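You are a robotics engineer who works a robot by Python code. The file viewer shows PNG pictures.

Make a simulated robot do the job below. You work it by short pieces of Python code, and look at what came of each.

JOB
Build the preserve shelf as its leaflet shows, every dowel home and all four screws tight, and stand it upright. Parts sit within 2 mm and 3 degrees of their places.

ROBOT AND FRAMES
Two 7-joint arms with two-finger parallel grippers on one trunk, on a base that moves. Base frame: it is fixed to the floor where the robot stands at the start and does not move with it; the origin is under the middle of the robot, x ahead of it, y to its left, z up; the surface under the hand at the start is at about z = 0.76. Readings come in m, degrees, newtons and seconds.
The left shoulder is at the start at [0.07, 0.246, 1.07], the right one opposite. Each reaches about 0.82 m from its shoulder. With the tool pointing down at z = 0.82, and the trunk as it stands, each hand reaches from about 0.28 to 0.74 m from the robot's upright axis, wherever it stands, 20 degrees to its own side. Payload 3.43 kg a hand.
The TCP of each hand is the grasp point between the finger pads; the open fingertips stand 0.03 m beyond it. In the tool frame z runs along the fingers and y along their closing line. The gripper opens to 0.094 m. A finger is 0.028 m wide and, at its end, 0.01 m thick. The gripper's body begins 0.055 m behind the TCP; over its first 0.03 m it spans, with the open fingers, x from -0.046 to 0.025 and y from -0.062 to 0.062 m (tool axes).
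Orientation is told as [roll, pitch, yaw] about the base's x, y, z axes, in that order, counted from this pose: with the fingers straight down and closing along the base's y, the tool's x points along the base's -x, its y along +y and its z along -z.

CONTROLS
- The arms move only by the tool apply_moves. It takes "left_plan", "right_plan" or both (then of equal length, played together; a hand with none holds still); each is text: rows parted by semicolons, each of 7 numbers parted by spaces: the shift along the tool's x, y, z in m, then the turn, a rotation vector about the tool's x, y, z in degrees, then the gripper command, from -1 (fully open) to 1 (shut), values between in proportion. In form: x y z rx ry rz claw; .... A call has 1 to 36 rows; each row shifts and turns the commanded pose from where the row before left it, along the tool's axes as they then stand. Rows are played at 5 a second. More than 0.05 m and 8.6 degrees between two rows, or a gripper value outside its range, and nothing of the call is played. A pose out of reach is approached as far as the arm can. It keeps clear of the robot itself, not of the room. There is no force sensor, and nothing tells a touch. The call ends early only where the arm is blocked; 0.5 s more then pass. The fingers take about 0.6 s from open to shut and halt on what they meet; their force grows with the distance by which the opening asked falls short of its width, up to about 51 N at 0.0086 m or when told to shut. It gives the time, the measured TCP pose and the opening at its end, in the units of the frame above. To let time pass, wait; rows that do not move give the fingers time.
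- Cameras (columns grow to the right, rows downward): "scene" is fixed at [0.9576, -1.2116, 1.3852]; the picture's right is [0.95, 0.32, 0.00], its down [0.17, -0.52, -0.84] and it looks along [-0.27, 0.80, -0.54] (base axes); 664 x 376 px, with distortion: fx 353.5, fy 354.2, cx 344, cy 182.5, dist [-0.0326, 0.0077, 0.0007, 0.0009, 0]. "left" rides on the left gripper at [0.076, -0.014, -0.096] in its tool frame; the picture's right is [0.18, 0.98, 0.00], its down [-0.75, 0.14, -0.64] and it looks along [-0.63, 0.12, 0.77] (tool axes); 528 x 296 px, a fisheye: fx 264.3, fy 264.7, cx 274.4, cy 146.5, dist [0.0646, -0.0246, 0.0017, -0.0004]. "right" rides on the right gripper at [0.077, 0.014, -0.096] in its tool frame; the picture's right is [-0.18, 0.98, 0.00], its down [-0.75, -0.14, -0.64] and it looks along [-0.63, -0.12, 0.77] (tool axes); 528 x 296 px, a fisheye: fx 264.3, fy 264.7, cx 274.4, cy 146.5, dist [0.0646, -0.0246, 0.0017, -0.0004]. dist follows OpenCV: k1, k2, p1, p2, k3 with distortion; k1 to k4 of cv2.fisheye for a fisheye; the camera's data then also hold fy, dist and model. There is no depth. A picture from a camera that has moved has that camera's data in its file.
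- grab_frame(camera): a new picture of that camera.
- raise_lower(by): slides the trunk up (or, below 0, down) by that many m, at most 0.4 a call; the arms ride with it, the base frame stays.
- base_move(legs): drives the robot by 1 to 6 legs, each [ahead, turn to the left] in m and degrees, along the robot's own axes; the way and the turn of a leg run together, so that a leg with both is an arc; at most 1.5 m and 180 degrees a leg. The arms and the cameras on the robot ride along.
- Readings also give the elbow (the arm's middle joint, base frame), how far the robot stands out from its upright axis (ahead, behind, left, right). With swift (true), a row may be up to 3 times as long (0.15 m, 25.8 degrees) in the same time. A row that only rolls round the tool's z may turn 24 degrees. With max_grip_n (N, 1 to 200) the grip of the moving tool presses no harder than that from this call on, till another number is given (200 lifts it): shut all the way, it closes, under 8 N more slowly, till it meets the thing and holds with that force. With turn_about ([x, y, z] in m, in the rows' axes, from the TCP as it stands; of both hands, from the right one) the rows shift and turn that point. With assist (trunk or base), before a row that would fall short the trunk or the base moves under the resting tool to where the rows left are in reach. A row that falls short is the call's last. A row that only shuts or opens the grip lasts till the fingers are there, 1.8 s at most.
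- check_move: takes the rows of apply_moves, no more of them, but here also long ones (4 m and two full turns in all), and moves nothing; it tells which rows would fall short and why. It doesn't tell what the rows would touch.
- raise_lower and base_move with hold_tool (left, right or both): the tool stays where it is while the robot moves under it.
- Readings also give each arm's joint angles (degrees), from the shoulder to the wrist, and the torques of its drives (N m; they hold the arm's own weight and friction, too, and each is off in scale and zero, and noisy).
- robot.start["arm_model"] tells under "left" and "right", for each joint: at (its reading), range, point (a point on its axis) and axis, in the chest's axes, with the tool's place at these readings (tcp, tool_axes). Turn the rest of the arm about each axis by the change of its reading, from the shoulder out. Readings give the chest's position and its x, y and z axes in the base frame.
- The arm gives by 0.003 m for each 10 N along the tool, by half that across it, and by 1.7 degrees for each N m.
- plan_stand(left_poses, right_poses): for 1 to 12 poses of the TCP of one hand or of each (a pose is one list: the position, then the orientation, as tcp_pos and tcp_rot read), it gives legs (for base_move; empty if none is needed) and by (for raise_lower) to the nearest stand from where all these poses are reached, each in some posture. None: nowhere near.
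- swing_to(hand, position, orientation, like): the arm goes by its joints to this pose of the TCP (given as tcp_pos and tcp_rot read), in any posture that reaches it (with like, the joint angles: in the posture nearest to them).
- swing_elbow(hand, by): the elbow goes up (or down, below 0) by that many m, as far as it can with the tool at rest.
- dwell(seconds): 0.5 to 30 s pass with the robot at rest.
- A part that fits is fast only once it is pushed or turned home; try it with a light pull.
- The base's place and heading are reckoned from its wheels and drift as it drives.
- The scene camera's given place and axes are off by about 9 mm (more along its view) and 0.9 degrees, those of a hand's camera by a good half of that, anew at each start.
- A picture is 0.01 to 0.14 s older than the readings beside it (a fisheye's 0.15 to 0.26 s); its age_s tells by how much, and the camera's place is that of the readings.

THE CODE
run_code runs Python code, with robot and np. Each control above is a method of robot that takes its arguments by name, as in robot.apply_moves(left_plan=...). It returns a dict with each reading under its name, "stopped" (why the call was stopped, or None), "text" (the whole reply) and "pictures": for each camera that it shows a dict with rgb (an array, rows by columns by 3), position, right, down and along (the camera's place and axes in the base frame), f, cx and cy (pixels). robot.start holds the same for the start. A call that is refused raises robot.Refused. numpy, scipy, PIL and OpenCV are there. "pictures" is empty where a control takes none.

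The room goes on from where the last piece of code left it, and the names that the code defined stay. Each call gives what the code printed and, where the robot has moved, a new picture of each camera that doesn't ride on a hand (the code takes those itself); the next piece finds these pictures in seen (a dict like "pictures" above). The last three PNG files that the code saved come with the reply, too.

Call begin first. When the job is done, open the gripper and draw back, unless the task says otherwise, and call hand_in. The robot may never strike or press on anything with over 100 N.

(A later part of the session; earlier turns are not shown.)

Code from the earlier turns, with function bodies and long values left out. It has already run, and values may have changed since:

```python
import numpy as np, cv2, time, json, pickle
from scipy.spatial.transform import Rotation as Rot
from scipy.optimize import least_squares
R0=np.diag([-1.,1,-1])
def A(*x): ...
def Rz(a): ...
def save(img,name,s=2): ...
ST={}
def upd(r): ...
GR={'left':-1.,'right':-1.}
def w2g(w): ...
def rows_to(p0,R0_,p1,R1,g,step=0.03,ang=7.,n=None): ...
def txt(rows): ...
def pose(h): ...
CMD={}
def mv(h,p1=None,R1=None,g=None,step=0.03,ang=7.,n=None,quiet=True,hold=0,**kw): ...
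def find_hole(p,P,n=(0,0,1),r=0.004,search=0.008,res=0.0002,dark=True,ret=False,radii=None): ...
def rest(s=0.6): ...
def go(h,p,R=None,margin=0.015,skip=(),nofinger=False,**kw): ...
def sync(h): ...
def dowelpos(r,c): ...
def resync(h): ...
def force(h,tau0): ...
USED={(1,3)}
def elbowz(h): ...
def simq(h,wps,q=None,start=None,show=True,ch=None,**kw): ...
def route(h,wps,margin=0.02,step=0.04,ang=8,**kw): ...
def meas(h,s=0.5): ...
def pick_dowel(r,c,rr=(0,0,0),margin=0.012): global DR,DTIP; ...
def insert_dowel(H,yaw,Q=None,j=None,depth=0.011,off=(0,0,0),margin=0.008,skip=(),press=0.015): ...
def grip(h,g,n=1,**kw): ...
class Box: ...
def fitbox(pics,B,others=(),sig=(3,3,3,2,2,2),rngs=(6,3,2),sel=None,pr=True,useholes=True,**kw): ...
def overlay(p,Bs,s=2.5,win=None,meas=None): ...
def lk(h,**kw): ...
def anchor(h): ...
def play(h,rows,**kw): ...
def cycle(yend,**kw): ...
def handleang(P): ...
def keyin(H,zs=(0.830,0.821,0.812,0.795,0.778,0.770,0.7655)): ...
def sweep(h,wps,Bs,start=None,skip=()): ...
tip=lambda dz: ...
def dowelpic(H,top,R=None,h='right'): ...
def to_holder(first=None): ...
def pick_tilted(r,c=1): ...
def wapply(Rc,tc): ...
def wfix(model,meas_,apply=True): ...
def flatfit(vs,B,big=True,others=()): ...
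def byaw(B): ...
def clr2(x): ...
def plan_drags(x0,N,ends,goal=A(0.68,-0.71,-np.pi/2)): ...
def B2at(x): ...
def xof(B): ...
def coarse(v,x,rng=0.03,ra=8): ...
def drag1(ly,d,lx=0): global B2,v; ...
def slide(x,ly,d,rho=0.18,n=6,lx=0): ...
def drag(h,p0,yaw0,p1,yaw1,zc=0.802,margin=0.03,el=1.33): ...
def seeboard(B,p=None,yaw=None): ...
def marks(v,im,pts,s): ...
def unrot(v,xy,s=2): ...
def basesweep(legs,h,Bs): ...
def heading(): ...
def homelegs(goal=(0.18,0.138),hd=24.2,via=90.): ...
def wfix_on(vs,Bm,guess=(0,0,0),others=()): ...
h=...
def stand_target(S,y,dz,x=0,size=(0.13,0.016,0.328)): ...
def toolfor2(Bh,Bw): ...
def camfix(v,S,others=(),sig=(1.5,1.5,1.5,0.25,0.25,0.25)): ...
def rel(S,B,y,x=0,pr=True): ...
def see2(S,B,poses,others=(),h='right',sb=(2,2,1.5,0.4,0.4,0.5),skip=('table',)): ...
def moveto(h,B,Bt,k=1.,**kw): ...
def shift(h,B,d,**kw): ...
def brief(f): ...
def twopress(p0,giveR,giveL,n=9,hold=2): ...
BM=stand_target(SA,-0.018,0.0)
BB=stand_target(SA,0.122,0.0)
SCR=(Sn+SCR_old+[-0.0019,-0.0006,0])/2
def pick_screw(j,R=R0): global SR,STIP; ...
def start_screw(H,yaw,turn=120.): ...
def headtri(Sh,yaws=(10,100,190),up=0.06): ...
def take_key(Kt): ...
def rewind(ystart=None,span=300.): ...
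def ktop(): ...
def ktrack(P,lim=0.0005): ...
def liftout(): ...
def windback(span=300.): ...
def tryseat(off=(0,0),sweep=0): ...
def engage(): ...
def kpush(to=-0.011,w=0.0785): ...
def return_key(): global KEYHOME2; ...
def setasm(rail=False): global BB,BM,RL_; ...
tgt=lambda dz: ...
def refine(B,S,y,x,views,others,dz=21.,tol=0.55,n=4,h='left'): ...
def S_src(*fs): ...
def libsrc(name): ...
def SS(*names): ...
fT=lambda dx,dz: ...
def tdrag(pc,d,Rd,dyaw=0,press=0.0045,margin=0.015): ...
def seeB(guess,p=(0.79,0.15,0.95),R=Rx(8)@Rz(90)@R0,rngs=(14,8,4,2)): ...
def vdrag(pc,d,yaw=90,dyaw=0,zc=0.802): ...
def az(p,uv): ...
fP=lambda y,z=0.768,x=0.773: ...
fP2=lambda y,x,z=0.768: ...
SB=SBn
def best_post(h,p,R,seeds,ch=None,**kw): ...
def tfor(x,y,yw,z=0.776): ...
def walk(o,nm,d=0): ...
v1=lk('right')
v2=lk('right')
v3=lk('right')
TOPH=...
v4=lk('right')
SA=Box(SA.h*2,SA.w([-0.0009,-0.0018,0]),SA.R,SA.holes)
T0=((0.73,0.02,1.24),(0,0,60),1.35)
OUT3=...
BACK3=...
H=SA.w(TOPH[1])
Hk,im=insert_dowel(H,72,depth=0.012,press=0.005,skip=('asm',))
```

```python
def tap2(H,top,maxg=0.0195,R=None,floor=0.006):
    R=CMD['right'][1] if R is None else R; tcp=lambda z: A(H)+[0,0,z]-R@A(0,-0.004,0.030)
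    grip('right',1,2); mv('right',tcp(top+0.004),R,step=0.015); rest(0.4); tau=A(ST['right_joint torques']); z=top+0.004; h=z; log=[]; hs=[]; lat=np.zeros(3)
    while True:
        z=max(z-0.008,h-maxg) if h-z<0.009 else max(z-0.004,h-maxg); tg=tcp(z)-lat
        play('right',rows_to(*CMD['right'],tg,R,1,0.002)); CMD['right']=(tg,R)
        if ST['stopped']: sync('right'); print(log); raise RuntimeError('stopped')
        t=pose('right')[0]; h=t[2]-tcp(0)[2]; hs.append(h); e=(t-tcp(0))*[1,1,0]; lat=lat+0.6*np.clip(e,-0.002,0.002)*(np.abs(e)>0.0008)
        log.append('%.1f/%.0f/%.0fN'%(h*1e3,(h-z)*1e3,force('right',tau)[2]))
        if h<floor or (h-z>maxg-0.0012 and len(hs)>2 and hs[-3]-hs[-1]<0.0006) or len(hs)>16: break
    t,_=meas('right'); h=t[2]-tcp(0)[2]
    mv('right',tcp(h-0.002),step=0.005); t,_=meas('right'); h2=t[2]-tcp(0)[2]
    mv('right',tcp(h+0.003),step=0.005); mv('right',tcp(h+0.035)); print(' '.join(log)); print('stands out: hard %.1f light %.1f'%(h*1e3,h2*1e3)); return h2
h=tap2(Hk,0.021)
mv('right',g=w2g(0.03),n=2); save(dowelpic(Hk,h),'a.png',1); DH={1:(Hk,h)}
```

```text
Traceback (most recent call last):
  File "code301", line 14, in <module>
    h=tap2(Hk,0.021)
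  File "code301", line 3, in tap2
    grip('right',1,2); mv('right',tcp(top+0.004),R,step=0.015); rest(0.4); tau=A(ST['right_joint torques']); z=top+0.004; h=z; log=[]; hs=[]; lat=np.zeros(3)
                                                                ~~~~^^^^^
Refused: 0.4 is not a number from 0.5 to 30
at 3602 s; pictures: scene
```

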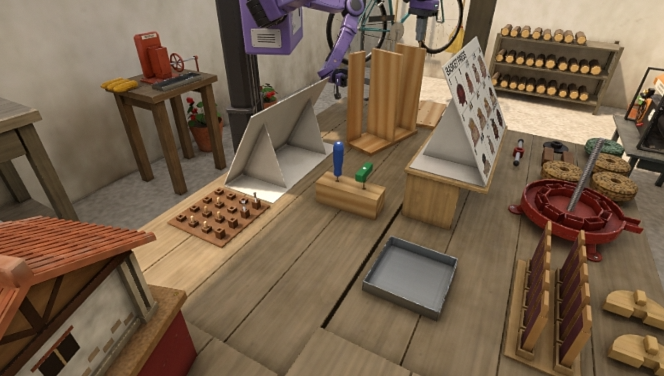

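```python
def tap2(H,top,maxg=0.0195,R=None,floor=0.006):
    R=CMD['right'][1] if R is None else R; tcp=lambda z: A(H)+[0,0,z]-R@A(0,-0.004,0.030)
    grip('right',1,2); mv('right',tcp(top+0.004),R,step=0.015); rest(0.5); tau=A(ST['right_joint torques']); z=top+0.004; h=z; log=[]; hs=[]; lat=np.zeros(3)
    while True:
        z=max(z-0.008,h-maxg) if h-z<0.009 else max(z-0.004,h-maxg); tg=tcp(z)-lat
        play('right',rows_to(*CMD['right'],tg,R,1,0.002)); CMD['right']=(tg,R)
        if ST['stopped']: sync('right'); print(log); raise RuntimeError('stopped')
        t=pose('right')[0]; h=t[2]-tcp(0)[2]; hs.append(h); e=(t-tcp(0))*[1,1,0]; lat=lat+0.6*np.clip(e,-0.002,0.002)*(np.abs(e)>0.0008)
        log.append('%.1f/%.0f/%.0fN'%(h*1e3,(h-z)*1e3,force('right',tau)[2]))
        if h<floor or (h-z>maxg-0.0012 and len(hs)>2 and hs[-3]-hs[-1]<0.0006) or len(hs)>16: break
    t,_=meas('right'); h=t[2]-tcp(0)[2]
    mv('right',tcp(h-0.002),step=0.005); t,_=meas('right'); h2=t[2]-tcp(0)[2]
    mv('right',tcp(h+0.003),step=0.005); mv('right',tcp(h+0.035)); print(' '.join(log)); print('stands out: hard %.1f light %.1f'%(h*1e3,h2*1e3)); return h2
h=tap2(Hk,0.021)
mv('right',g=w2g(0.03),n=2); save(dowelpic(Hk,h),'a.png',1); DH={1:(Hk,h)}
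```

```text
21.4/4/9N 18.9/10/21N 18.6/14/24N 15.8/15/28N 14.6/18/32N 14.3/19/33N 15.3/20/34N
stands out: hard 14.7 light 14.3
at 3614 s; pictures: scene, a.png
```

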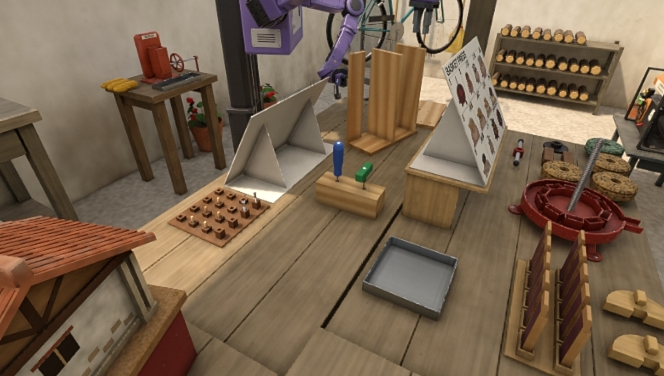

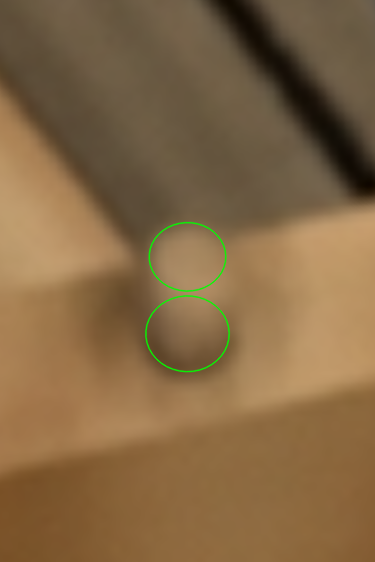

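```python
def tap3(H,top,maxg=0.026,R=None,floor=0.008,g0=0.016,dg=0.002):
    R=CMD['right'][1] if R is None else R; tcp=lambda z: A(H)+[0,0,z]-R@A(0,-0.004,0.030)
    if GR['right']<1: grip('right',1,2)
    mv('right',tcp(top+0.003),R,step=0.015); rest(0.5); tau=A(ST['right_joint torques']); z=top-g0; log=[]; hs=[]; lat=np.zeros(3); blocked=False
    while True:
        tg=tcp(z)-lat; r=robot.apply_moves(right_plan=txt(rows_to(*CMD['right'],tg,R,1,0.003))); upd(r); CMD['right']=(tg,R)
        if r['stopped']: blocked=True; print('STOP',r['stopped']); sync('right'); break
        t=pose('right')[0]; h=t[2]-tcp(0)[2]; hs.append(h); e=(t-tcp(0))*[1,1,0]; lat=lat+0.6*np.clip(e,-0.002,0.002)*(np.abs(e)>0.0008)
        log.append('%.1f/%.0f/%.0fN'%(h*1e3,(h-z)*1e3,force('right',tau)[2]))
        if h<floor or h-z>maxg-0.0005 or len(hs)>16: break
        z-=dg
    print(' '.join(log))
    if blocked:
        go('right',tcp(top+0.02),R,skip=('asm',)); resync('right'); h=hs[-1] if hs else top
        mv('right',tcp(h+0.003),R,step=0.01)
    else: t,_=meas('right'); h=t[2]-tcp(0)[2]
    mv('right',tcp(h-0.003),step=0.005); t,_=meas('right'); h2=t[2]-tcp(0)[2]
    mv('right',tcp(h+0.003),step=0.005); mv('right',tcp(h+0.035)); print('stands out: hard %.1f light %.1f'%(h*1e3,h2*1e3)); return h2
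h=tap3(Hk,0.0143,maxg=0.028)
```

```text
12.7/14/27N 12.7/16/31N 12.6/18/34N 12.4/20/38N 11.5/21/39N 10.0/22/42N 9.6/23/42N 8.6/24/45N 6.8/24/47N
stands out: hard 7.8 light 8.5
at 3627 s; pictures: scene
```

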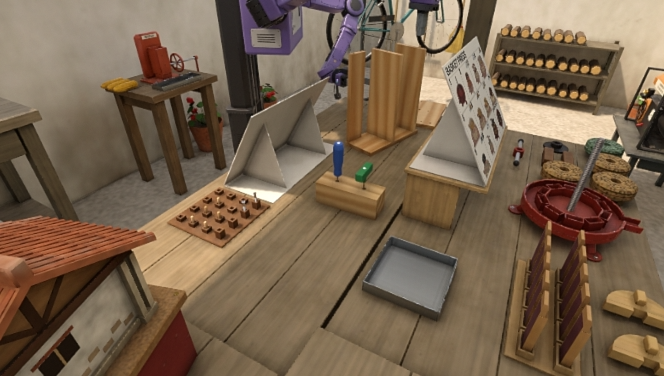

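```python
def touch(P,z0,R=None,d=0.003):
    R=CMD['right'][1] if R is None else R; tcp=lambda z: A(P)+[0,0,z]-R@A(0,-0.004,0.030)
    mv('right',tcp(max(z0,0.012)+0.008),R); mv('right',tcp(z0+0.003),step=0.01); mv('right',tcp(z0-d),step=0.002); t,_=meas('right'); h=t[2]-tcp(0)[2]; mv('right',tcp(max(z0,0.012)+0.008),step=0.008); return h
hb=touch(Hk+SA.R@A(-0.022,0,0),-0.001); print('board top %.1f'%(hb*1e3))
hd=touch(Hk,0.008); print('dowel top %.1f'%(hd*1e3))
h=tap3(Hk,0.008,maxg=0.028,floor=0.005,g0=0.02)
```

```text
board top -0.2
dowel top 9.0
STOP stopped in row 1 (right hand): the arm was blocked; the commanded pose is now the measured one
8.0/20/35N 8.0/22/40N 8.0/24/43N 7.9/26/49N
stands out: hard 7.9 light 8.9
at 3646 s; pictures: scene
```

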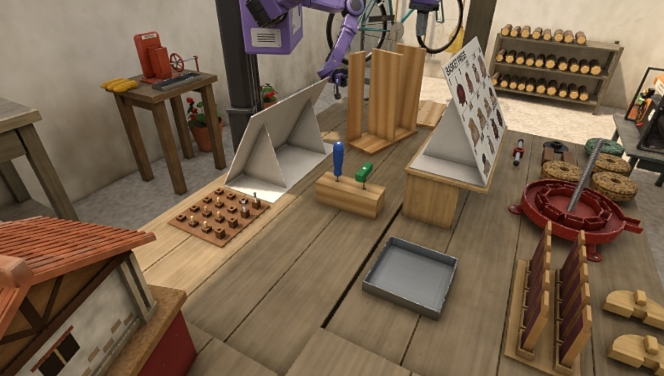

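```python
DH[1]=(Hk,0.009)
OUT3=[T0,((0.78,-0.11,1.10),(0,0,25),1.26),((0.73,-0.3,1.085),(0,0,10),1.27),((0.6,-0.52,1.07),(0,0,0),1.31),((0.48,-0.56,0.93),(0,0,0))]
print(simq('right',OUT3))
def fetch(rc):
    go('right',A(CMD['right'][0][0],CMD['right'][0][1],max(CMD['right'][0][2],1.19)),skip=('asm',))
    route('right',OUT3); anchor('right'); im=pick_dowel(*rc); route('right',BACK3); return im
def setdowel(i,yaw=72):
    H=SA.w(TOPH[i]); go('right',H+[0,0,0.115],Rz(yaw)@R0); anchor('right'); print(ST['right_joint angles'])
    Hk,im=insert_dowel(H,yaw,depth=0.012,press=0.007,skip=('asm',)); pic=dowelpic(Hk,0.02)
    return Hk,np.hstack([cv2.resize(im,(560,560)),cv2.resize(pic,(373,560))])
im0=fetch((3,3)); Hk,im=setdowel(0); save(np.hstack([cv2.resize(im0,(420,560)),im]),'a.png',1)
```

```text
[0.73 0.02 1.24] (0.049, 'finger/asm', 0, 0.09) 0.0 [ 151.   62.   48.  102.  -20. -122.   39.] [ 145.   64.   56.  102.  -20. -127.   43.] el [ 0.54 -0.24  1.35]
[ 0.78 -0.11  1.1 ] (0.11, 'body/bench', 0, 1.0) 0.0 [ 138.   85.   47.  101.  -46. -116.   53.] [ 136.   85.   50.  101.  -46. -116.   53.] el [ 0.5  -0.3   1.26]
[ 0.73  -0.3    1.085] (0.088, 'finger/driver', 0, 1.0) 0.0 [ 138.  112.   63.   97.  -49. -143.   56.] [  73.  110.  108.   97.  -48. -110.   38.] el [ 0.4  -0.34  1.27]
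[ 0.6  -0.52  1.07] (0.087, 'finger/driver', 0, 0.09) 0.0 [  80.  126.   95.   75.  -49. -107.    8.] [ 63. 127.  97.  75. -41. -95.   0.] el [ 0.32 -0.34  1.31]
[ 0.48 -0.56  0.93] (0.088, 'body/leaflet', 0, 0.5) 0.0 [ 80. 134.  68.  74. -52. -75. -20.]  el [ 0.27 -0.34  1.26]
((0.049, 'finger/asm', 0, 0.09), 0, np.float64(13.092224087569008))
dowel 3 3 width 0.0061
tip in tool [ 0.   0.1 48.7]
[125.9, 17.7, 67.6, 74.2, -18.7, -110.6, 37.8]
hole [-0.4 -0.4  0. ] r 3.6 s 1.23 e 0.04
try 0 depth 3.2 lat [-0.  1.]
cmd/actual depth [(12.0, np.float64(7.8)), (15.8, np.float64(9.5)), (17.6, np.float64(14.8)), (19.0, np.float64(14.6))]
at 3700 s; pictures: scene, a.png
```

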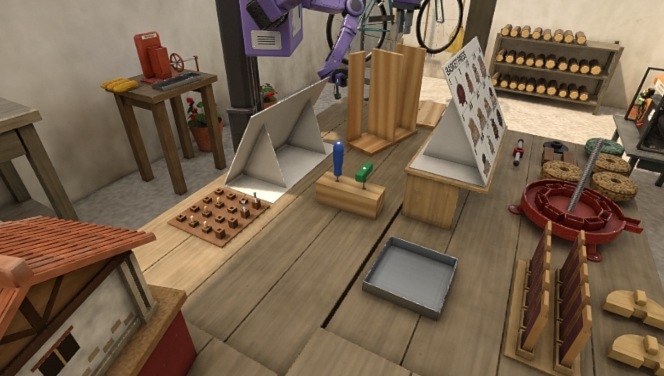

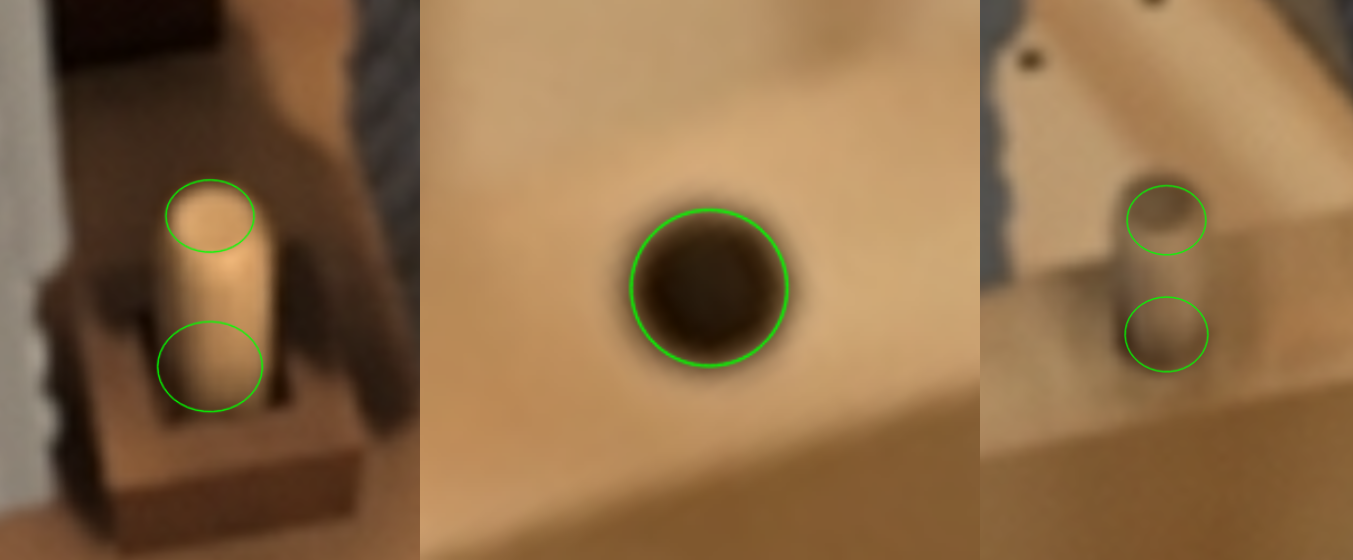

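```python
def tap4(H,top,maxg=0.0245,R=None):
    R=CMD['right'][1] if R is None else R; tcp=lambda z: A(H)+[0,0,z]-R@A(0,-0.004,0.030)
    if GR['right']<1: grip('right',1,2)
    mv('right',tcp(top+0.004),R,step=0.015); rest(0.5); tau=A(ST['right_joint torques']); z=top-0.012; log=[]; hs=[]; lat=np.zeros(3); blocked=False
    while True:
        tg=tcp(z)-lat; r=robot.apply_moves(right_plan=txt(rows_to(*CMD['right'],tg,R,1,0.003))); upd(r); CMD['right']=(tg,R)
        if r['stopped']: blocked=True; print('STOP',r['stopped']); sync('right'); break
        t=pose('right')[0]; h=t[2]-tcp(0)[2]; hs.append(h); e=(t-tcp(0))*[1,1,0]; lat=lat+0.6*np.clip(e,-0.002,0.002)*(np.abs(e)>0.0008); F=force('right',tau)[2]
        log.append('%.1f/%.0f/%.0fN'%(h*1e3,(h-z)*1e3,F))
        if h<0.005 or len(hs)>22 or (h<0.0092 and (F>46.5 or h-z>maxg)) or h-z>0.029: break
        z-=0.004 if F<32 else 0.002
    print(' '.join(log))
    if blocked:
        h=hs[-1] if hs else top; go('right',tcp(h+0.02),R,skip=('asm',)); resync('right'); mv('right',tcp(h+0.003),R,step=0.01)
    else: t,_=meas('right'); h=t[2]-tcp(0)[2]
    mv('right',tcp(h-0.002),step=0.005); t,_=meas('right'); h2=t[2]-tcp(0)[2]
    mv('right',tcp(h+0.003),step=0.005); mv('right',tcp(h+0.035)); print('stands out: hard %.1f light %.1f'%(h*1e3,h2*1e3)); return h2
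h=tap4(Hk,0.021); hd=touch(Hk,0.008); hb=touch(Hk+SA.R@A(0.022,0,0),-0.001); print('dowel %.1f board %.1f -> %.1f'%(hd*1e3,hb*1e3,(hd-hb)*1e3)); DH[0]=(Hk,hd-hb)
```

```text
18.8/10/21N 17.8/13/26N 15.4/14/29N 13.5/16/34N 12.6/18/36N 12.2/19/36N 11.2/20/39N 9.6/21/41N 9.6/23/43N 8.1/23/46N 7.7/25/48N
right at [0.6965 0.2995 1.1634] [-0.5 -0.6 71.9] err mm [ 2.5 -0.2 22.2] deg [ 0.4 -0.7 -0.2] w 0.0
right at [0.6954 0.3    1.1678] [-0.6 -0.7 71.9] err mm [ 1.4  0.3 21.6] deg [ 0.5 -0.8 -0.2] w 0.0
right at [0.6963 0.3006 1.1999] [-0.6 -0.6 71.9] err mm [ 2.2  0.9 21.7] deg [ 0.4 -0.8 -0.2] w 0.0
stands out: hard 9.2 light 28.7
right at [0.6949 0.3003 1.1757] [-0.6 -0.7 71.9] err mm [ 0.8  0.6 21.7] deg [ 0.5 -0.8 -0.2] w 0.0
right at [0.6968 0.3006 1.1673] [-0.5 -0.6 71.9] err mm [ 2.7  0.9 22.3] deg [ 0.4 -0.7 -0.2] w 0.0
right at [0.6966 0.3006 1.1617] [-0.6 -0.6 71.9] err mm [ 2.5  0.9 22.7] deg [ 0.4 -0.8 -0.2] w 0.0
right at [0.6969 0.3007 1.1754] [-0.6 -0.7 71.9] err mm [ 2.8  1.  21.4] deg [ 0.5 -0.8 -0.2] w 0.0
right at [0.7168 0.2932 1.175 ] [-0.5 -0.6 71.9] err mm [ 1.8  0.3 21. ] deg [ 0.4 -0.7 -0.2] w 0.0
right at [0.7174 0.2947 1.1583] [-0.5 -0.6 71.9] err mm [ 2.5  1.8 22.3] deg [ 0.4 -0.7 -0.2] w 0.0
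right at [0.7176 0.2933 1.1508] [-0.6 -0.6 71.9] err mm [ 2.6  0.4 20.8] deg [ 0.4 -0.8 -0.2] w 0.0
right at [0.7154 0.2936 1.1749] [-0.6 -0.6 71.9] err mm [ 0.4  0.7 20.9] deg [ 0.4 -0.8 -0.2] w 0.0
dowel 27.8 board 16.9 -> 10.9
at 3722 s; pictures: scene
```

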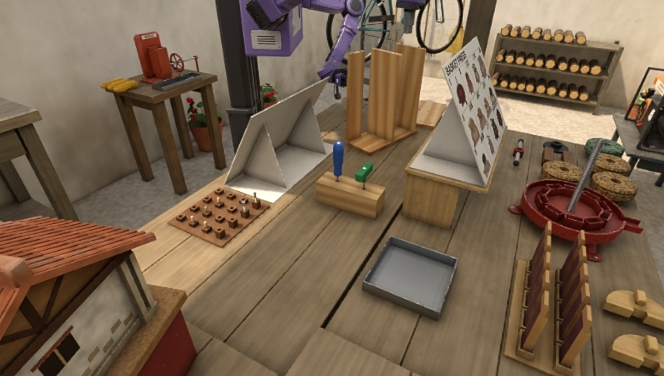

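```python
resync('right'); R72=Rz(72)@R0; mv('right',Hk+[0,0,0.06],R72); anchor('right')
hd=touch(Hk,0.008); hb=touch(Hk+SA.R@A(0.022,0,0),-0.001); print('dowel %.1f board %.1f -> %.1f'%(hd*1e3,hb*1e3,(hd-hb)*1e3)); DH[0]=(Hk,hd-hb)
def tap4(H,top,maxg=0.0245,R=None):
    R=CMD['right'][1] if R is None else R; tcp=lambda z: A(H)+[0,0,z]-R@A(0,-0.004,0.030)
    if GR['right']<1: grip('right',1,2)
    mv('right',tcp(top+0.004),R,step=0.015); rest(0.5); tau=A(ST['right_joint torques']); z=top-0.012; log=[]; hs=[]; lat=np.zeros(3)
    while True:
        tg=tcp(z)-lat; r=robot.apply_moves(right_plan=txt(rows_to(*CMD['right'],tg,R,1,0.003))); upd(r); CMD['right']=(tg,R)
        if r['stopped']: print('STOP',r['stopped']); sync('right'); break
        t=pose('right')[0]; h=t[2]-tcp(0)[2]; hs.append(h); e=(t-tcp(0))*[1,1,0]; lat=lat+0.6*np.clip(e,-0.002,0.002)*(np.abs(e)>0.0008); F=force('right',tau)[2]
        log.append('%.1f/%.0f/%.0fN'%(h*1e3,(h-z)*1e3,F))
        if h<0.005 or len(hs)>22 or (h<0.0092 and (F>46.5 or h-z>maxg)) or h-z>0.029: break
        z-=0.004 if F<32 else 0.002
    print(' '.join(log)); h=hs[-1] if hs else top
    p=CMD['right'][0]; pn=A(p[0],p[1],max(p[2]+0.01,tcp(h+0.012)[2])); play('right',rows_to(*CMD['right'],pn,CMD['right'][1],1,0.005)); rest(0.5); resync('right')
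    mv('right',tcp(0.035),R); anchor('right'); return h
```

```text
dowel 8.4 board -0.4 -> 8.7
at 3733 s; pictures: scene
```

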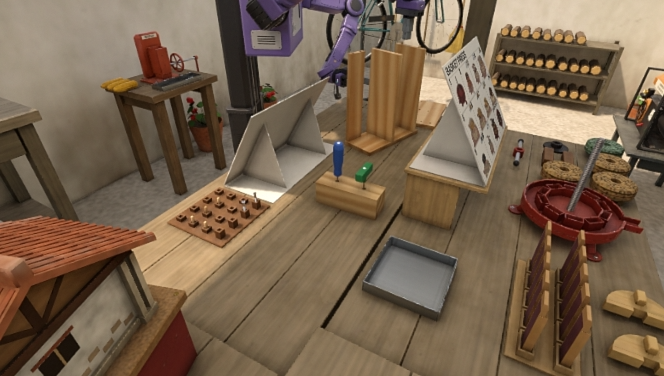

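```python
im0=fetch((3,4)); Hk,im=setdowel(3); save(np.hstack([cv2.resize(im0,(420,560)),im]),'a.png',1)
```

```text
dowel 3 4 width 0.0063
tip in tool [ 0.5  0.1 49.6]
[131.9, 45.2, 64.3, 93.9, -23.3, -115.4, 33.4]
hole [-3.8  1.2  0. ] r 3.6 s 1.31 e 0.03
try 0 depth 4.3 lat [1.1 0.5]
cmd/actual depth [(12.0, np.float64(8.6)), (15.8, np.float64(10.7)), (17.6, np.float64(12.8)), (19.0, np.float64(15.2))]
at 3784 s; pictures: scene, a.png
```

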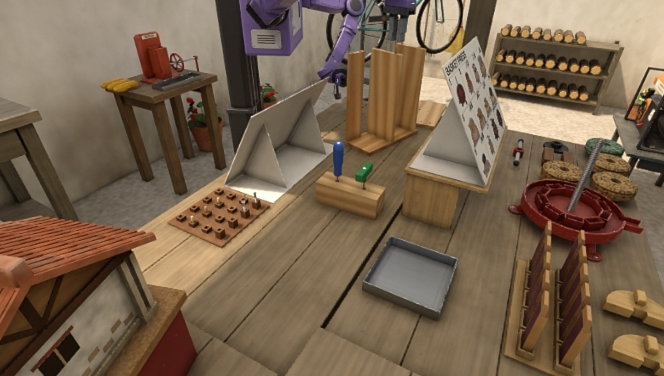

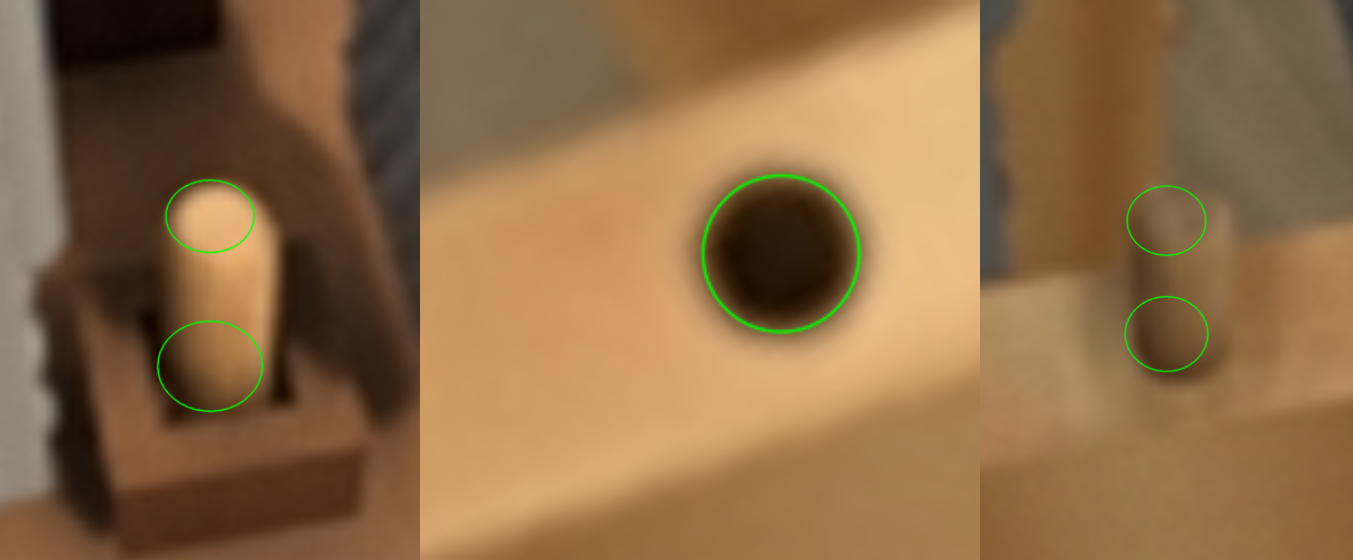

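```python
h=tap4(Hk,0.020); hd=touch(Hk,0.008); print('dowel %.1f'%(hd*1e3)); DH[3]=(Hk,hd)
def remeasure(show=True):
    global SA
    g=GR['right']; go('right',SA.w([0,0.0,0.43]),Rz(72)@R0,g=-1,skip=('asm',)); va=lk('right'); go('right',SA.w([-0.03,-0.10,0.44])); vb=lk('right')
    P=[];Q=[]
    for i,Pl in enumerate(TOPH):
        if i in DH: continue
        for v in (va,vb):
            o=find_hole(v,SA.w(Pl),r=0.0037 if i<6 else 0.0023,search=0.010)
            if o and o['s']>0.25 and o['e']<0.0003: P.append(Pl[:2]); Q.append(SA.l(o['P'])[:2]); print(i,np.round((Q[-1]-P[-1])*1e3,1),end='; ')
    P=A(P);Q=A(Q); s=least_squares(lambda x: (P@Rz(x[2])[:2,:2].T+x[:2]*1e-3-Q).ravel()*1e3,np.zeros(3),loss='soft_l1'); x=s.x; print('\nshift',np.round(x,2))
    SA=Box(SA.h*2,SA.w([x[0]*1e-3,x[1]*1e-3,0]),SA.R@Rz(x[2]),SA.holes); setasm(True); print(SA)
    if show: save(overlay(va,[SA,BB,BM,RL_],s=2),'a.png',1); save(overlay(vb,[SA,BB,BM,RL_],s=2),'b.png',1)
remeasure()
```

```text
STOP stopped in row 1 (right hand): the arm was blocked; the commanded pose is now the measured one
19.0/11/21N 15.3/11/26N 13.8/14/31N 12.5/17/34N 12.3/18/36N 12.0/20/40N 9.4/19/40N 9.4/21/43N 7.6/22/45N
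dowel 8.1
2 [ 0.6 -0.8]; 2 [ 0.1 -0.8]; 4 [-0.2 -0.4]; 5 [-0.2 -0.2]; 6 [ 1.3 -1.1]; 7 [ 0.5 -0.8]; 7 [ 0.1 -0.9]; 
shift [ 0.48 -0.9  -0.38]
Box c=[698.8 169.6 768. ] mm R=[  0.     0.   -18.38]
at 3805 s; pictures: scene, a.png, b.png
```

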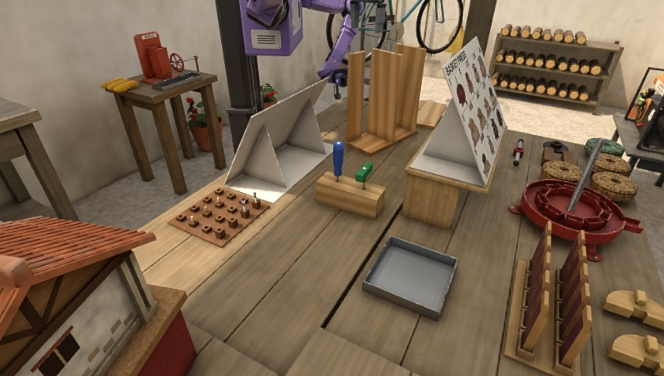

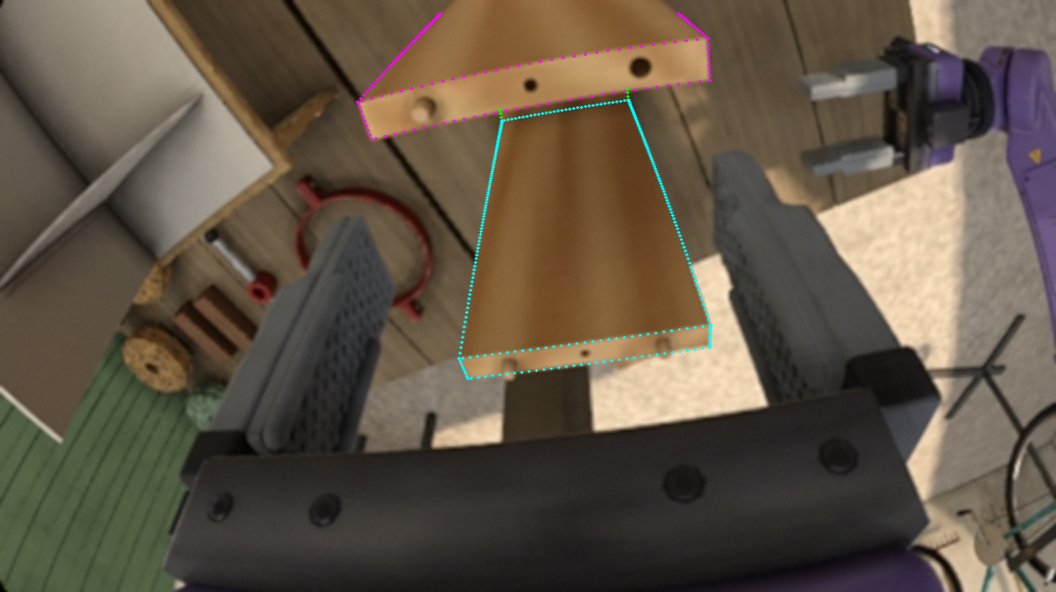

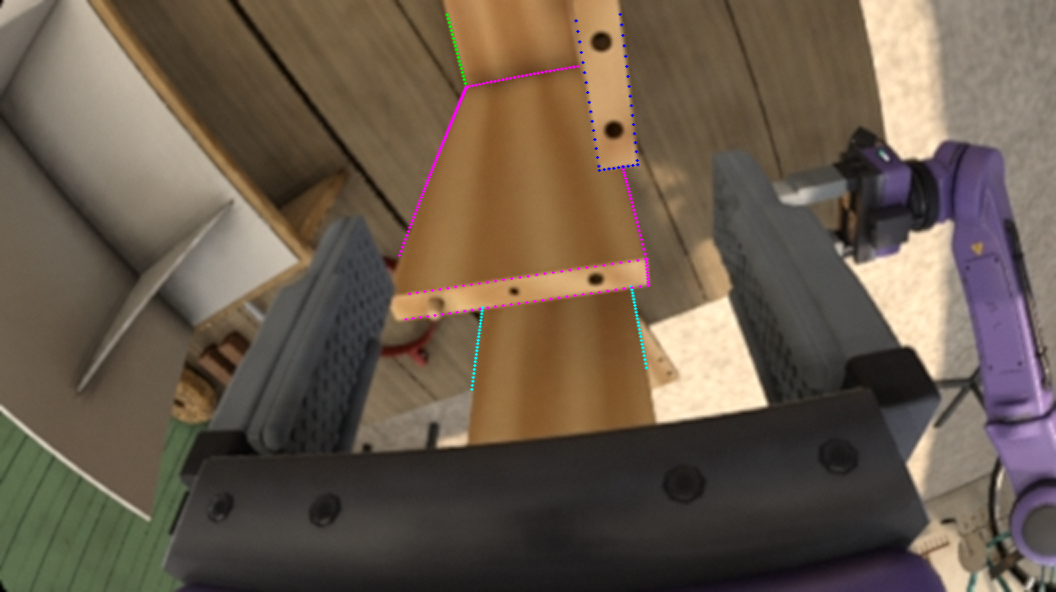

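```python
im0=fetch((2,2)); Hk,im=setdowel(2); save(np.hstack([cv2.resize(im0,(420,560)),im]),'a.png',1)
```

```text
dowel 2 2 width 0.0061
tip in tool [ 0.8  0.  49.6]
[137.9, 44.2, 63.2, 106.5, -20.7, -109.7, 41.8]
hole [-0.3 -0.6  0. ] r 3.7 s 1.26 e 0.06
try 0 depth 3.6 lat [0.7 0.5]
cmd/actual depth [(12.0, np.float64(7.6)), (15.8, np.float64(11.7)), (17.6, np.float64(13.4)), (19.0, np.float64(16.4))]
at 3854 s; pictures: scene, a.png
```

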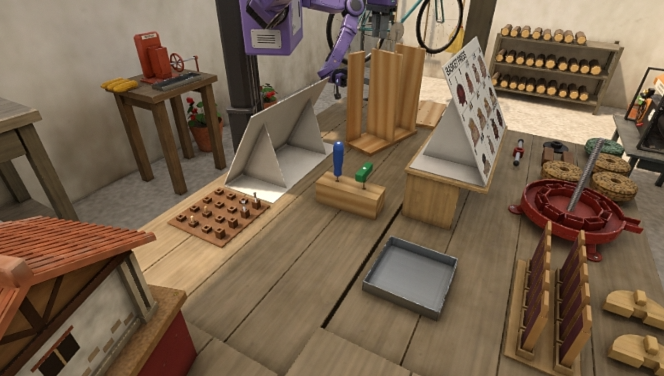

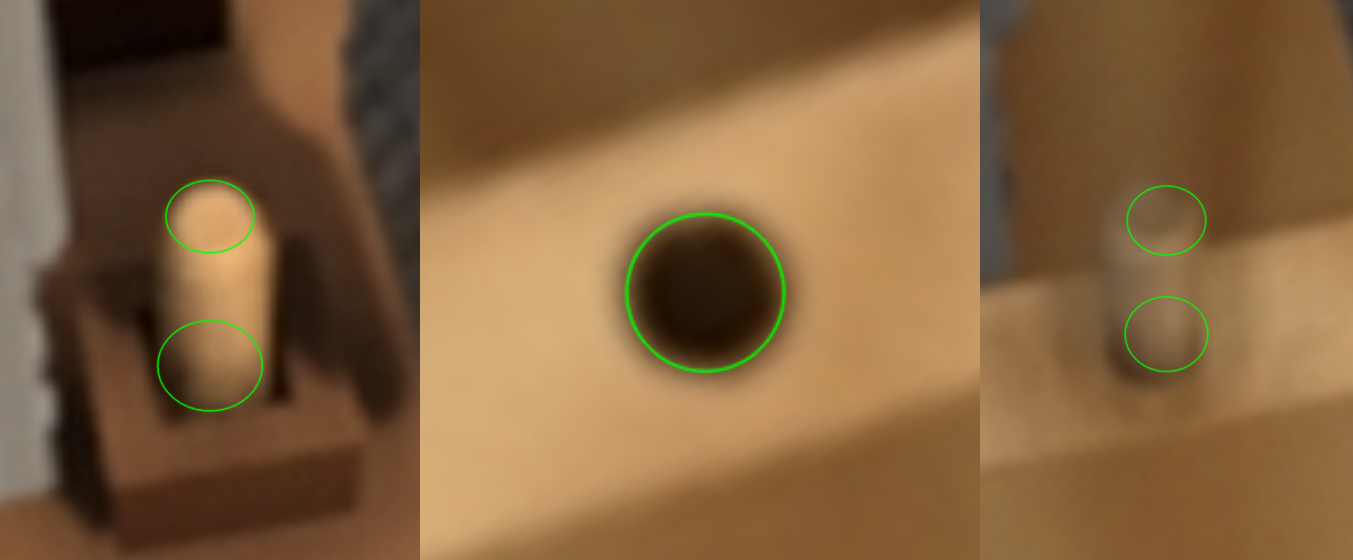

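```python
Hk=Hk+SA.R@A(0.001,0,0)
h=tap4(Hk,0.020,maxg=0.022); hd=touch(Hk,0.008); hb=touch(Hk+SA.R@A(0.022,0,0),-0.001); print('dowel %.1f board %.1f -> %.1f'%(hd*1e3,hb*1e3,(hd-hb)*1e3)); DH[2]=(Hk,hd-hb)
remeasure()
```

```text
STOP stopped in row 1 (right hand): the arm was blocked; the commanded pose is now the measured one
18.0/10/23N 16.2/12/28N 13.6/14/34N 11.7/14/35N 11.6/16/37N 12.5/18/37N 10.1/18/40N 8.8/19/39N 8.4/20/43N
dowel 9.3 board 0.3 -> 9.0
4 [-0.  -2.2]; 5 [ 0.1 -1.9]; 6 [-1. -3.]; 7 [-0.2 -2.3]; 7 [-0.7 -2.5]; 
shift [-0.44 -2.3   0.18]
Box c=[697.6 167.5 768. ] mm R=[  0.     0.   -18.19]
at 3880 s; pictures: scene, a.png, b.png
```

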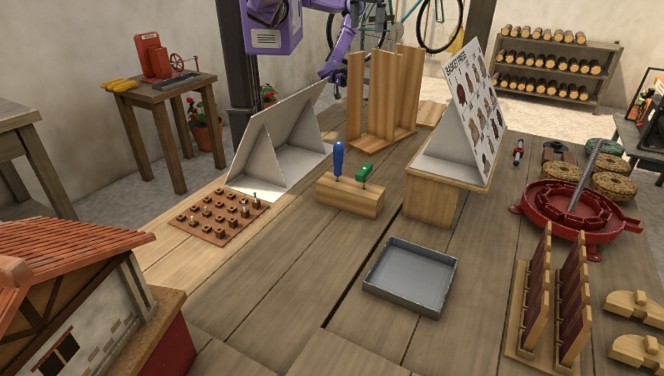

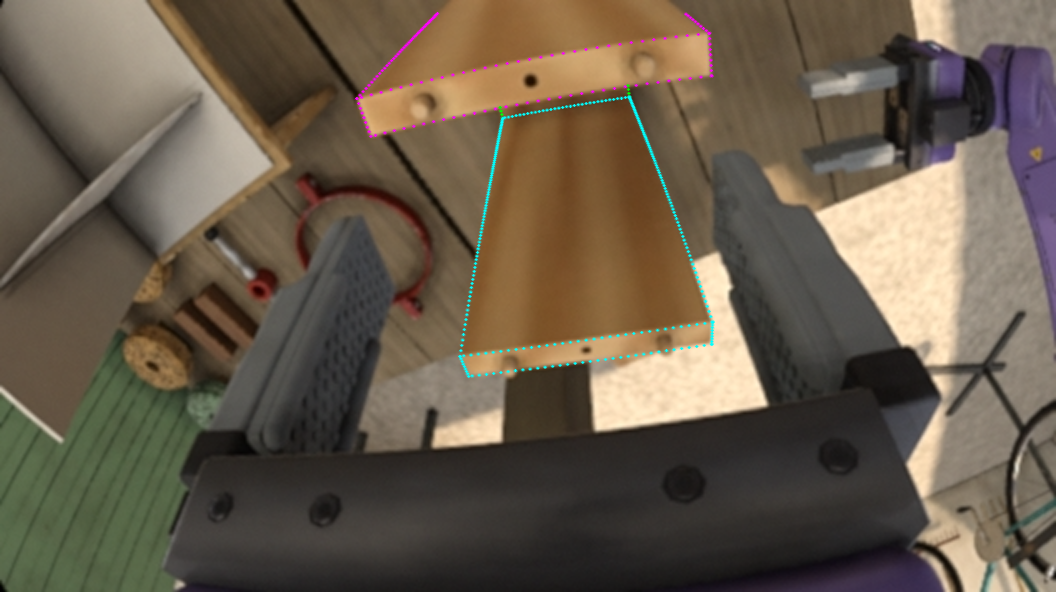

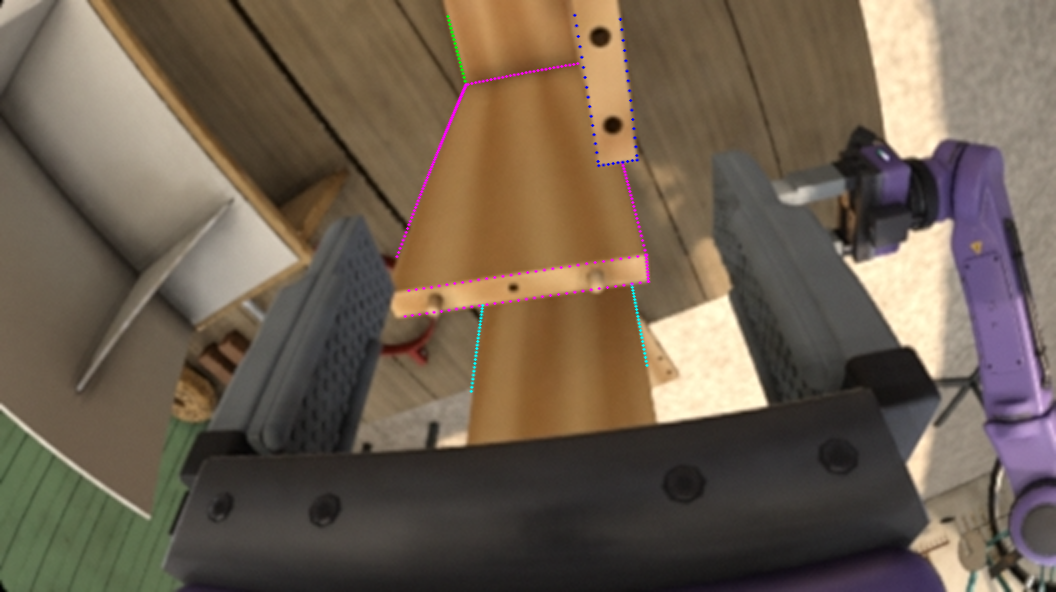

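```python
im0=fetch((2,3)); Hk,im=setdowel(4); save(np.hstack([cv2.resize(im0,(420,560)),im]),'a.png',1)
```

```text
dowel 2 3 width 0.0059
tip in tool [ 0.4  0.1 49. ]
[142.8, 59.8, 64.6, 121.7, -18.2, -117.7, 49.6]
hole [-0.3  0.9  0. ] r 3.6 s 1.31 e 0.06
try 0 depth 3.9 lat [0.6 0.8]
cmd/actual depth [(12.0, np.float64(7.5)), (15.8, np.float64(7.9)), (17.6, np.float64(13.7)), (19.0, np.float64(13.6))]
at 3930 s; pictures: scene, a.png
```

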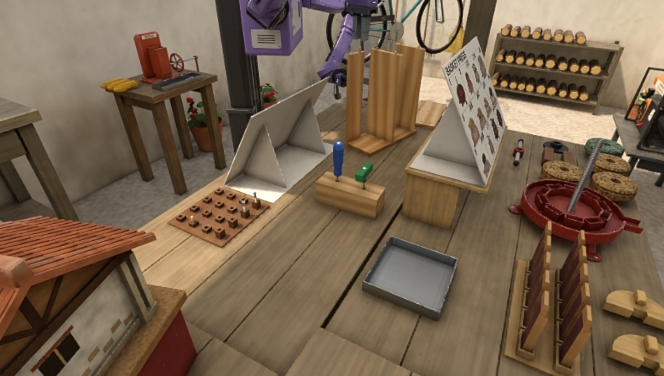

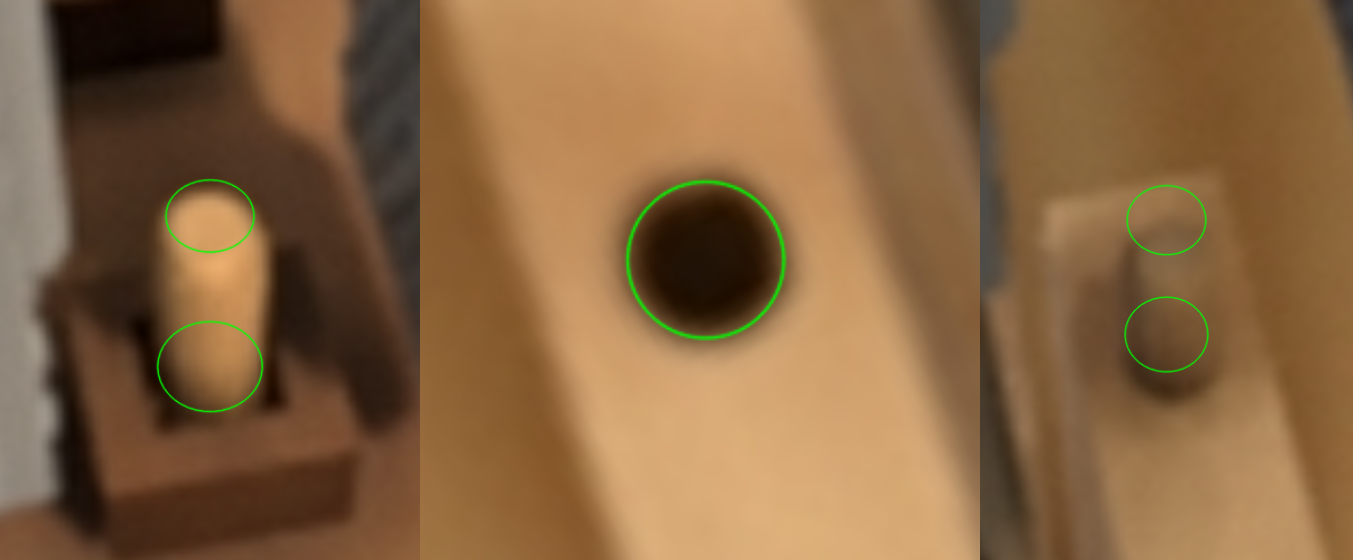

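```python
Hk=Hk+SA.R@A(0,-0.002,0)
h=tap4(Hk,0.022,maxg=0.020); hd=touch(Hk,0.008); hb=touch(Hk+SA.R@A(0,-0.024,0),-0.001); print('dowel %.1f board %.1f -> %.1f'%(hd*1e3,hb*1e3,(hd-hb)*1e3)); DH[4]=(Hk,hd-hb)
remeasure()
```

```text
STOP stopped in row 1 (right hand): the arm was blocked; the commanded pose is now the measured one
16.6/7/20N 16.4/10/26N 14.6/13/31N 11.9/14/35N 11.8/16/37N 10.2/16/41N 10.5/18/42N 8.8/19/44N 7.6/20/46N
dowel 9.0 board -0.1 -> 9.1
5 [-0.8 -1.2]; 6 [-2.1 -2.5]; 7 [-1.5 -1.8]; 7 [-1.8 -1.7]; 
shift [-1.61 -1.75  0.23]
Box c=[695.5 166.4 768. ] mm R=[  0.     0.   -17.96]
at 3957 s; pictures: scene, a.png, b.png
```

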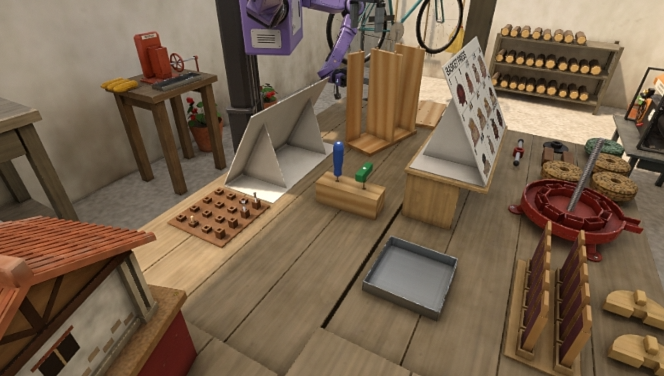

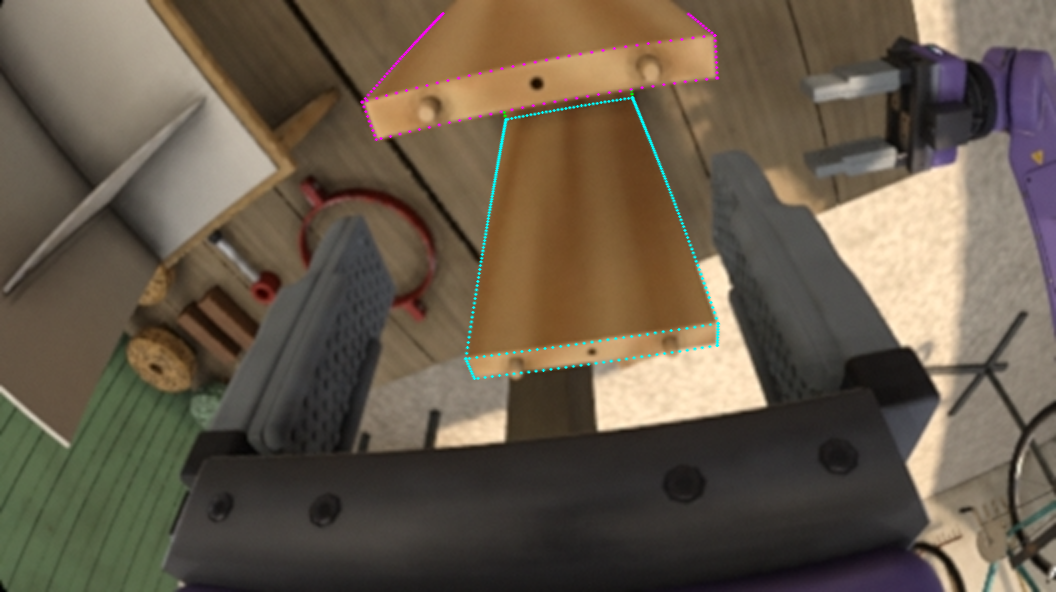

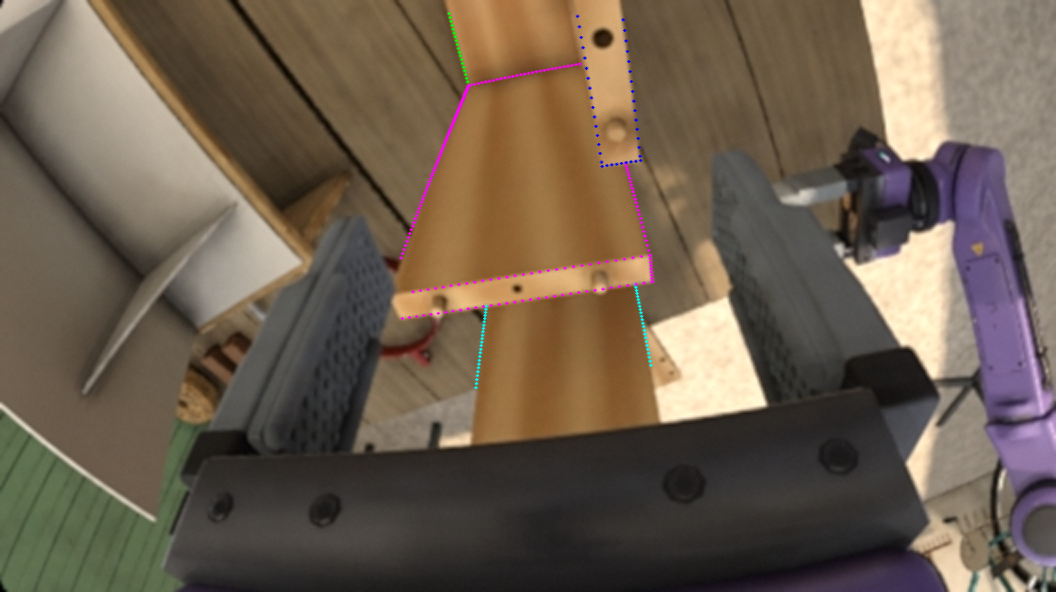

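```python
im0=fetch((2,4)); Hk,im=setdowel(5); save(np.hstack([cv2.resize(im0,(420,560)),im]),'a.png',1)
```

```text
dowel 2 4 width 0.0062
tip in tool [ 0.6  0.5 49.1]
[152.3, 66.4, 57.0, 126.7, -15.7, -120.5, 48.7]
hole [1.1 0.2 0. ] r 3.7 s 1.29 e 0.05
try 0 depth 2.8 lat [0.  0.3]
cmd/actual depth [(12.0, np.float64(7.0)), (15.8, np.float64(13.2)), (17.6, np.float64(14.8)), (19.0, np.float64(16.2))]
at 4007 s; pictures: scene, a.png
```

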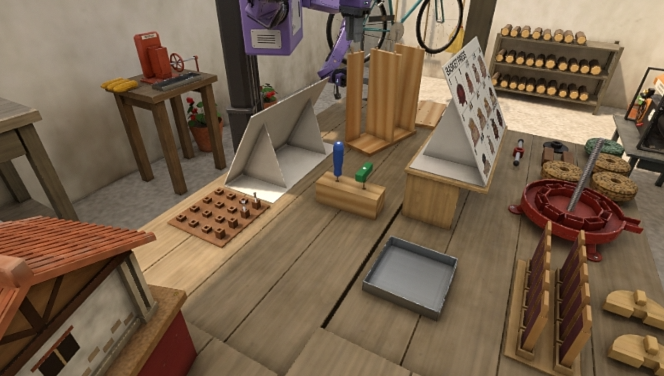

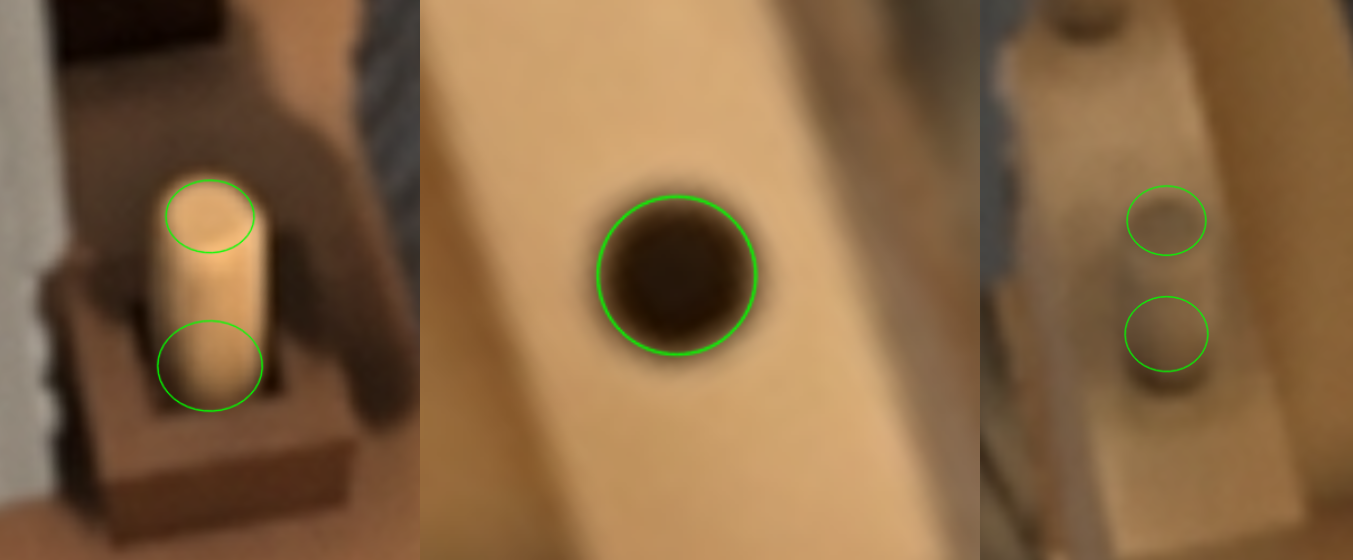

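```python
Hk=Hk+SA.R@A(0,-0.0015,0)
h=tap4(Hk,0.021,maxg=0.0195); hd=touch(Hk,0.008); print('dowel %.1f'%(hd*1e3)); DH[5]=(Hk,hd)
go('right',SA.w([0,0.11,0.43]),Rz(72)@R0,g=-1,skip=('asm',)); vc=lk('right')
go('right',SA.w([0,0.0,0.43])); va=lk('right'); go('right',SA.w([-0.03,-0.10,0.44])); vb=lk('right')
for nm,B_,oth in (('BB',BB,[BM,RL_]),('BM',BM,[BB,RL_]),('RL',RL_,[BB,BM])):
    Bn=fitbox([va,vb,vc],B_,oth+[SA],sig=(3,3,0.3,0.5,0.5,1),rngs=(6,3,2),useholes=False,pr=False)
    print(nm,'top',np.round((SA.l(Bn.w([0,0,0.164]))-SA.l(B_.w([0,0,0.164])))*1e3,2),'foot',np.round((SA.l(Bn.w([0,0,-0.164]))-SA.l(B_.w([0,0,-0.164])))*1e3,2),np.round(Rot.from_matrix(SA.R.T@Bn.R).as_rotvec(degrees=True),2))
for i,v in ((6,vc),(7,va),(7,vb)):
    o=find_hole(v,SA.w(TOPH[i]),r=0.0023,search=0.006); print(i,np.round((SA.l(o['P'])-TOPH[i])*1e3,1))
save(overlay(vb,[SA,BB,BM,RL_],s=2),'b.png',1); save(overlay(vc,[SA,BB,BM,RL_,SB],s=2),'a.png',1)
```

```text
STOP stopped in row 1 (right hand): the arm was blocked; the commanded pose is now the measured one
18.3/9/22N 16.6/12/27N 14.2/13/30N 13.7/17/36N 9.9/15/40N 11.1/18/40N 8.9/18/46N 7.9/19/45N
dowel 8.6
BB top [-0.64 -1.24 -0.13] foot [ 0.62  0.69 -0.12] [ 0.34 -0.22  0.16]
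BM top [ 0.05  0.05 -1.34] foot [ 2.29  2.53 -1.33] [ 0.43 -0.39  0.01]
RL top [ 0.28 -1.16 -0.01] foot [ 0.2  -0.87 -0.01] [0.05 0.01 0.13]
6 [-0.7 -1.4 -0. ]
7 [-0.1 -0.3 -0. ]
7 [-0.2 -1.1 -0. ]
at 4031 s; pictures: scene, b.png, a.png
```

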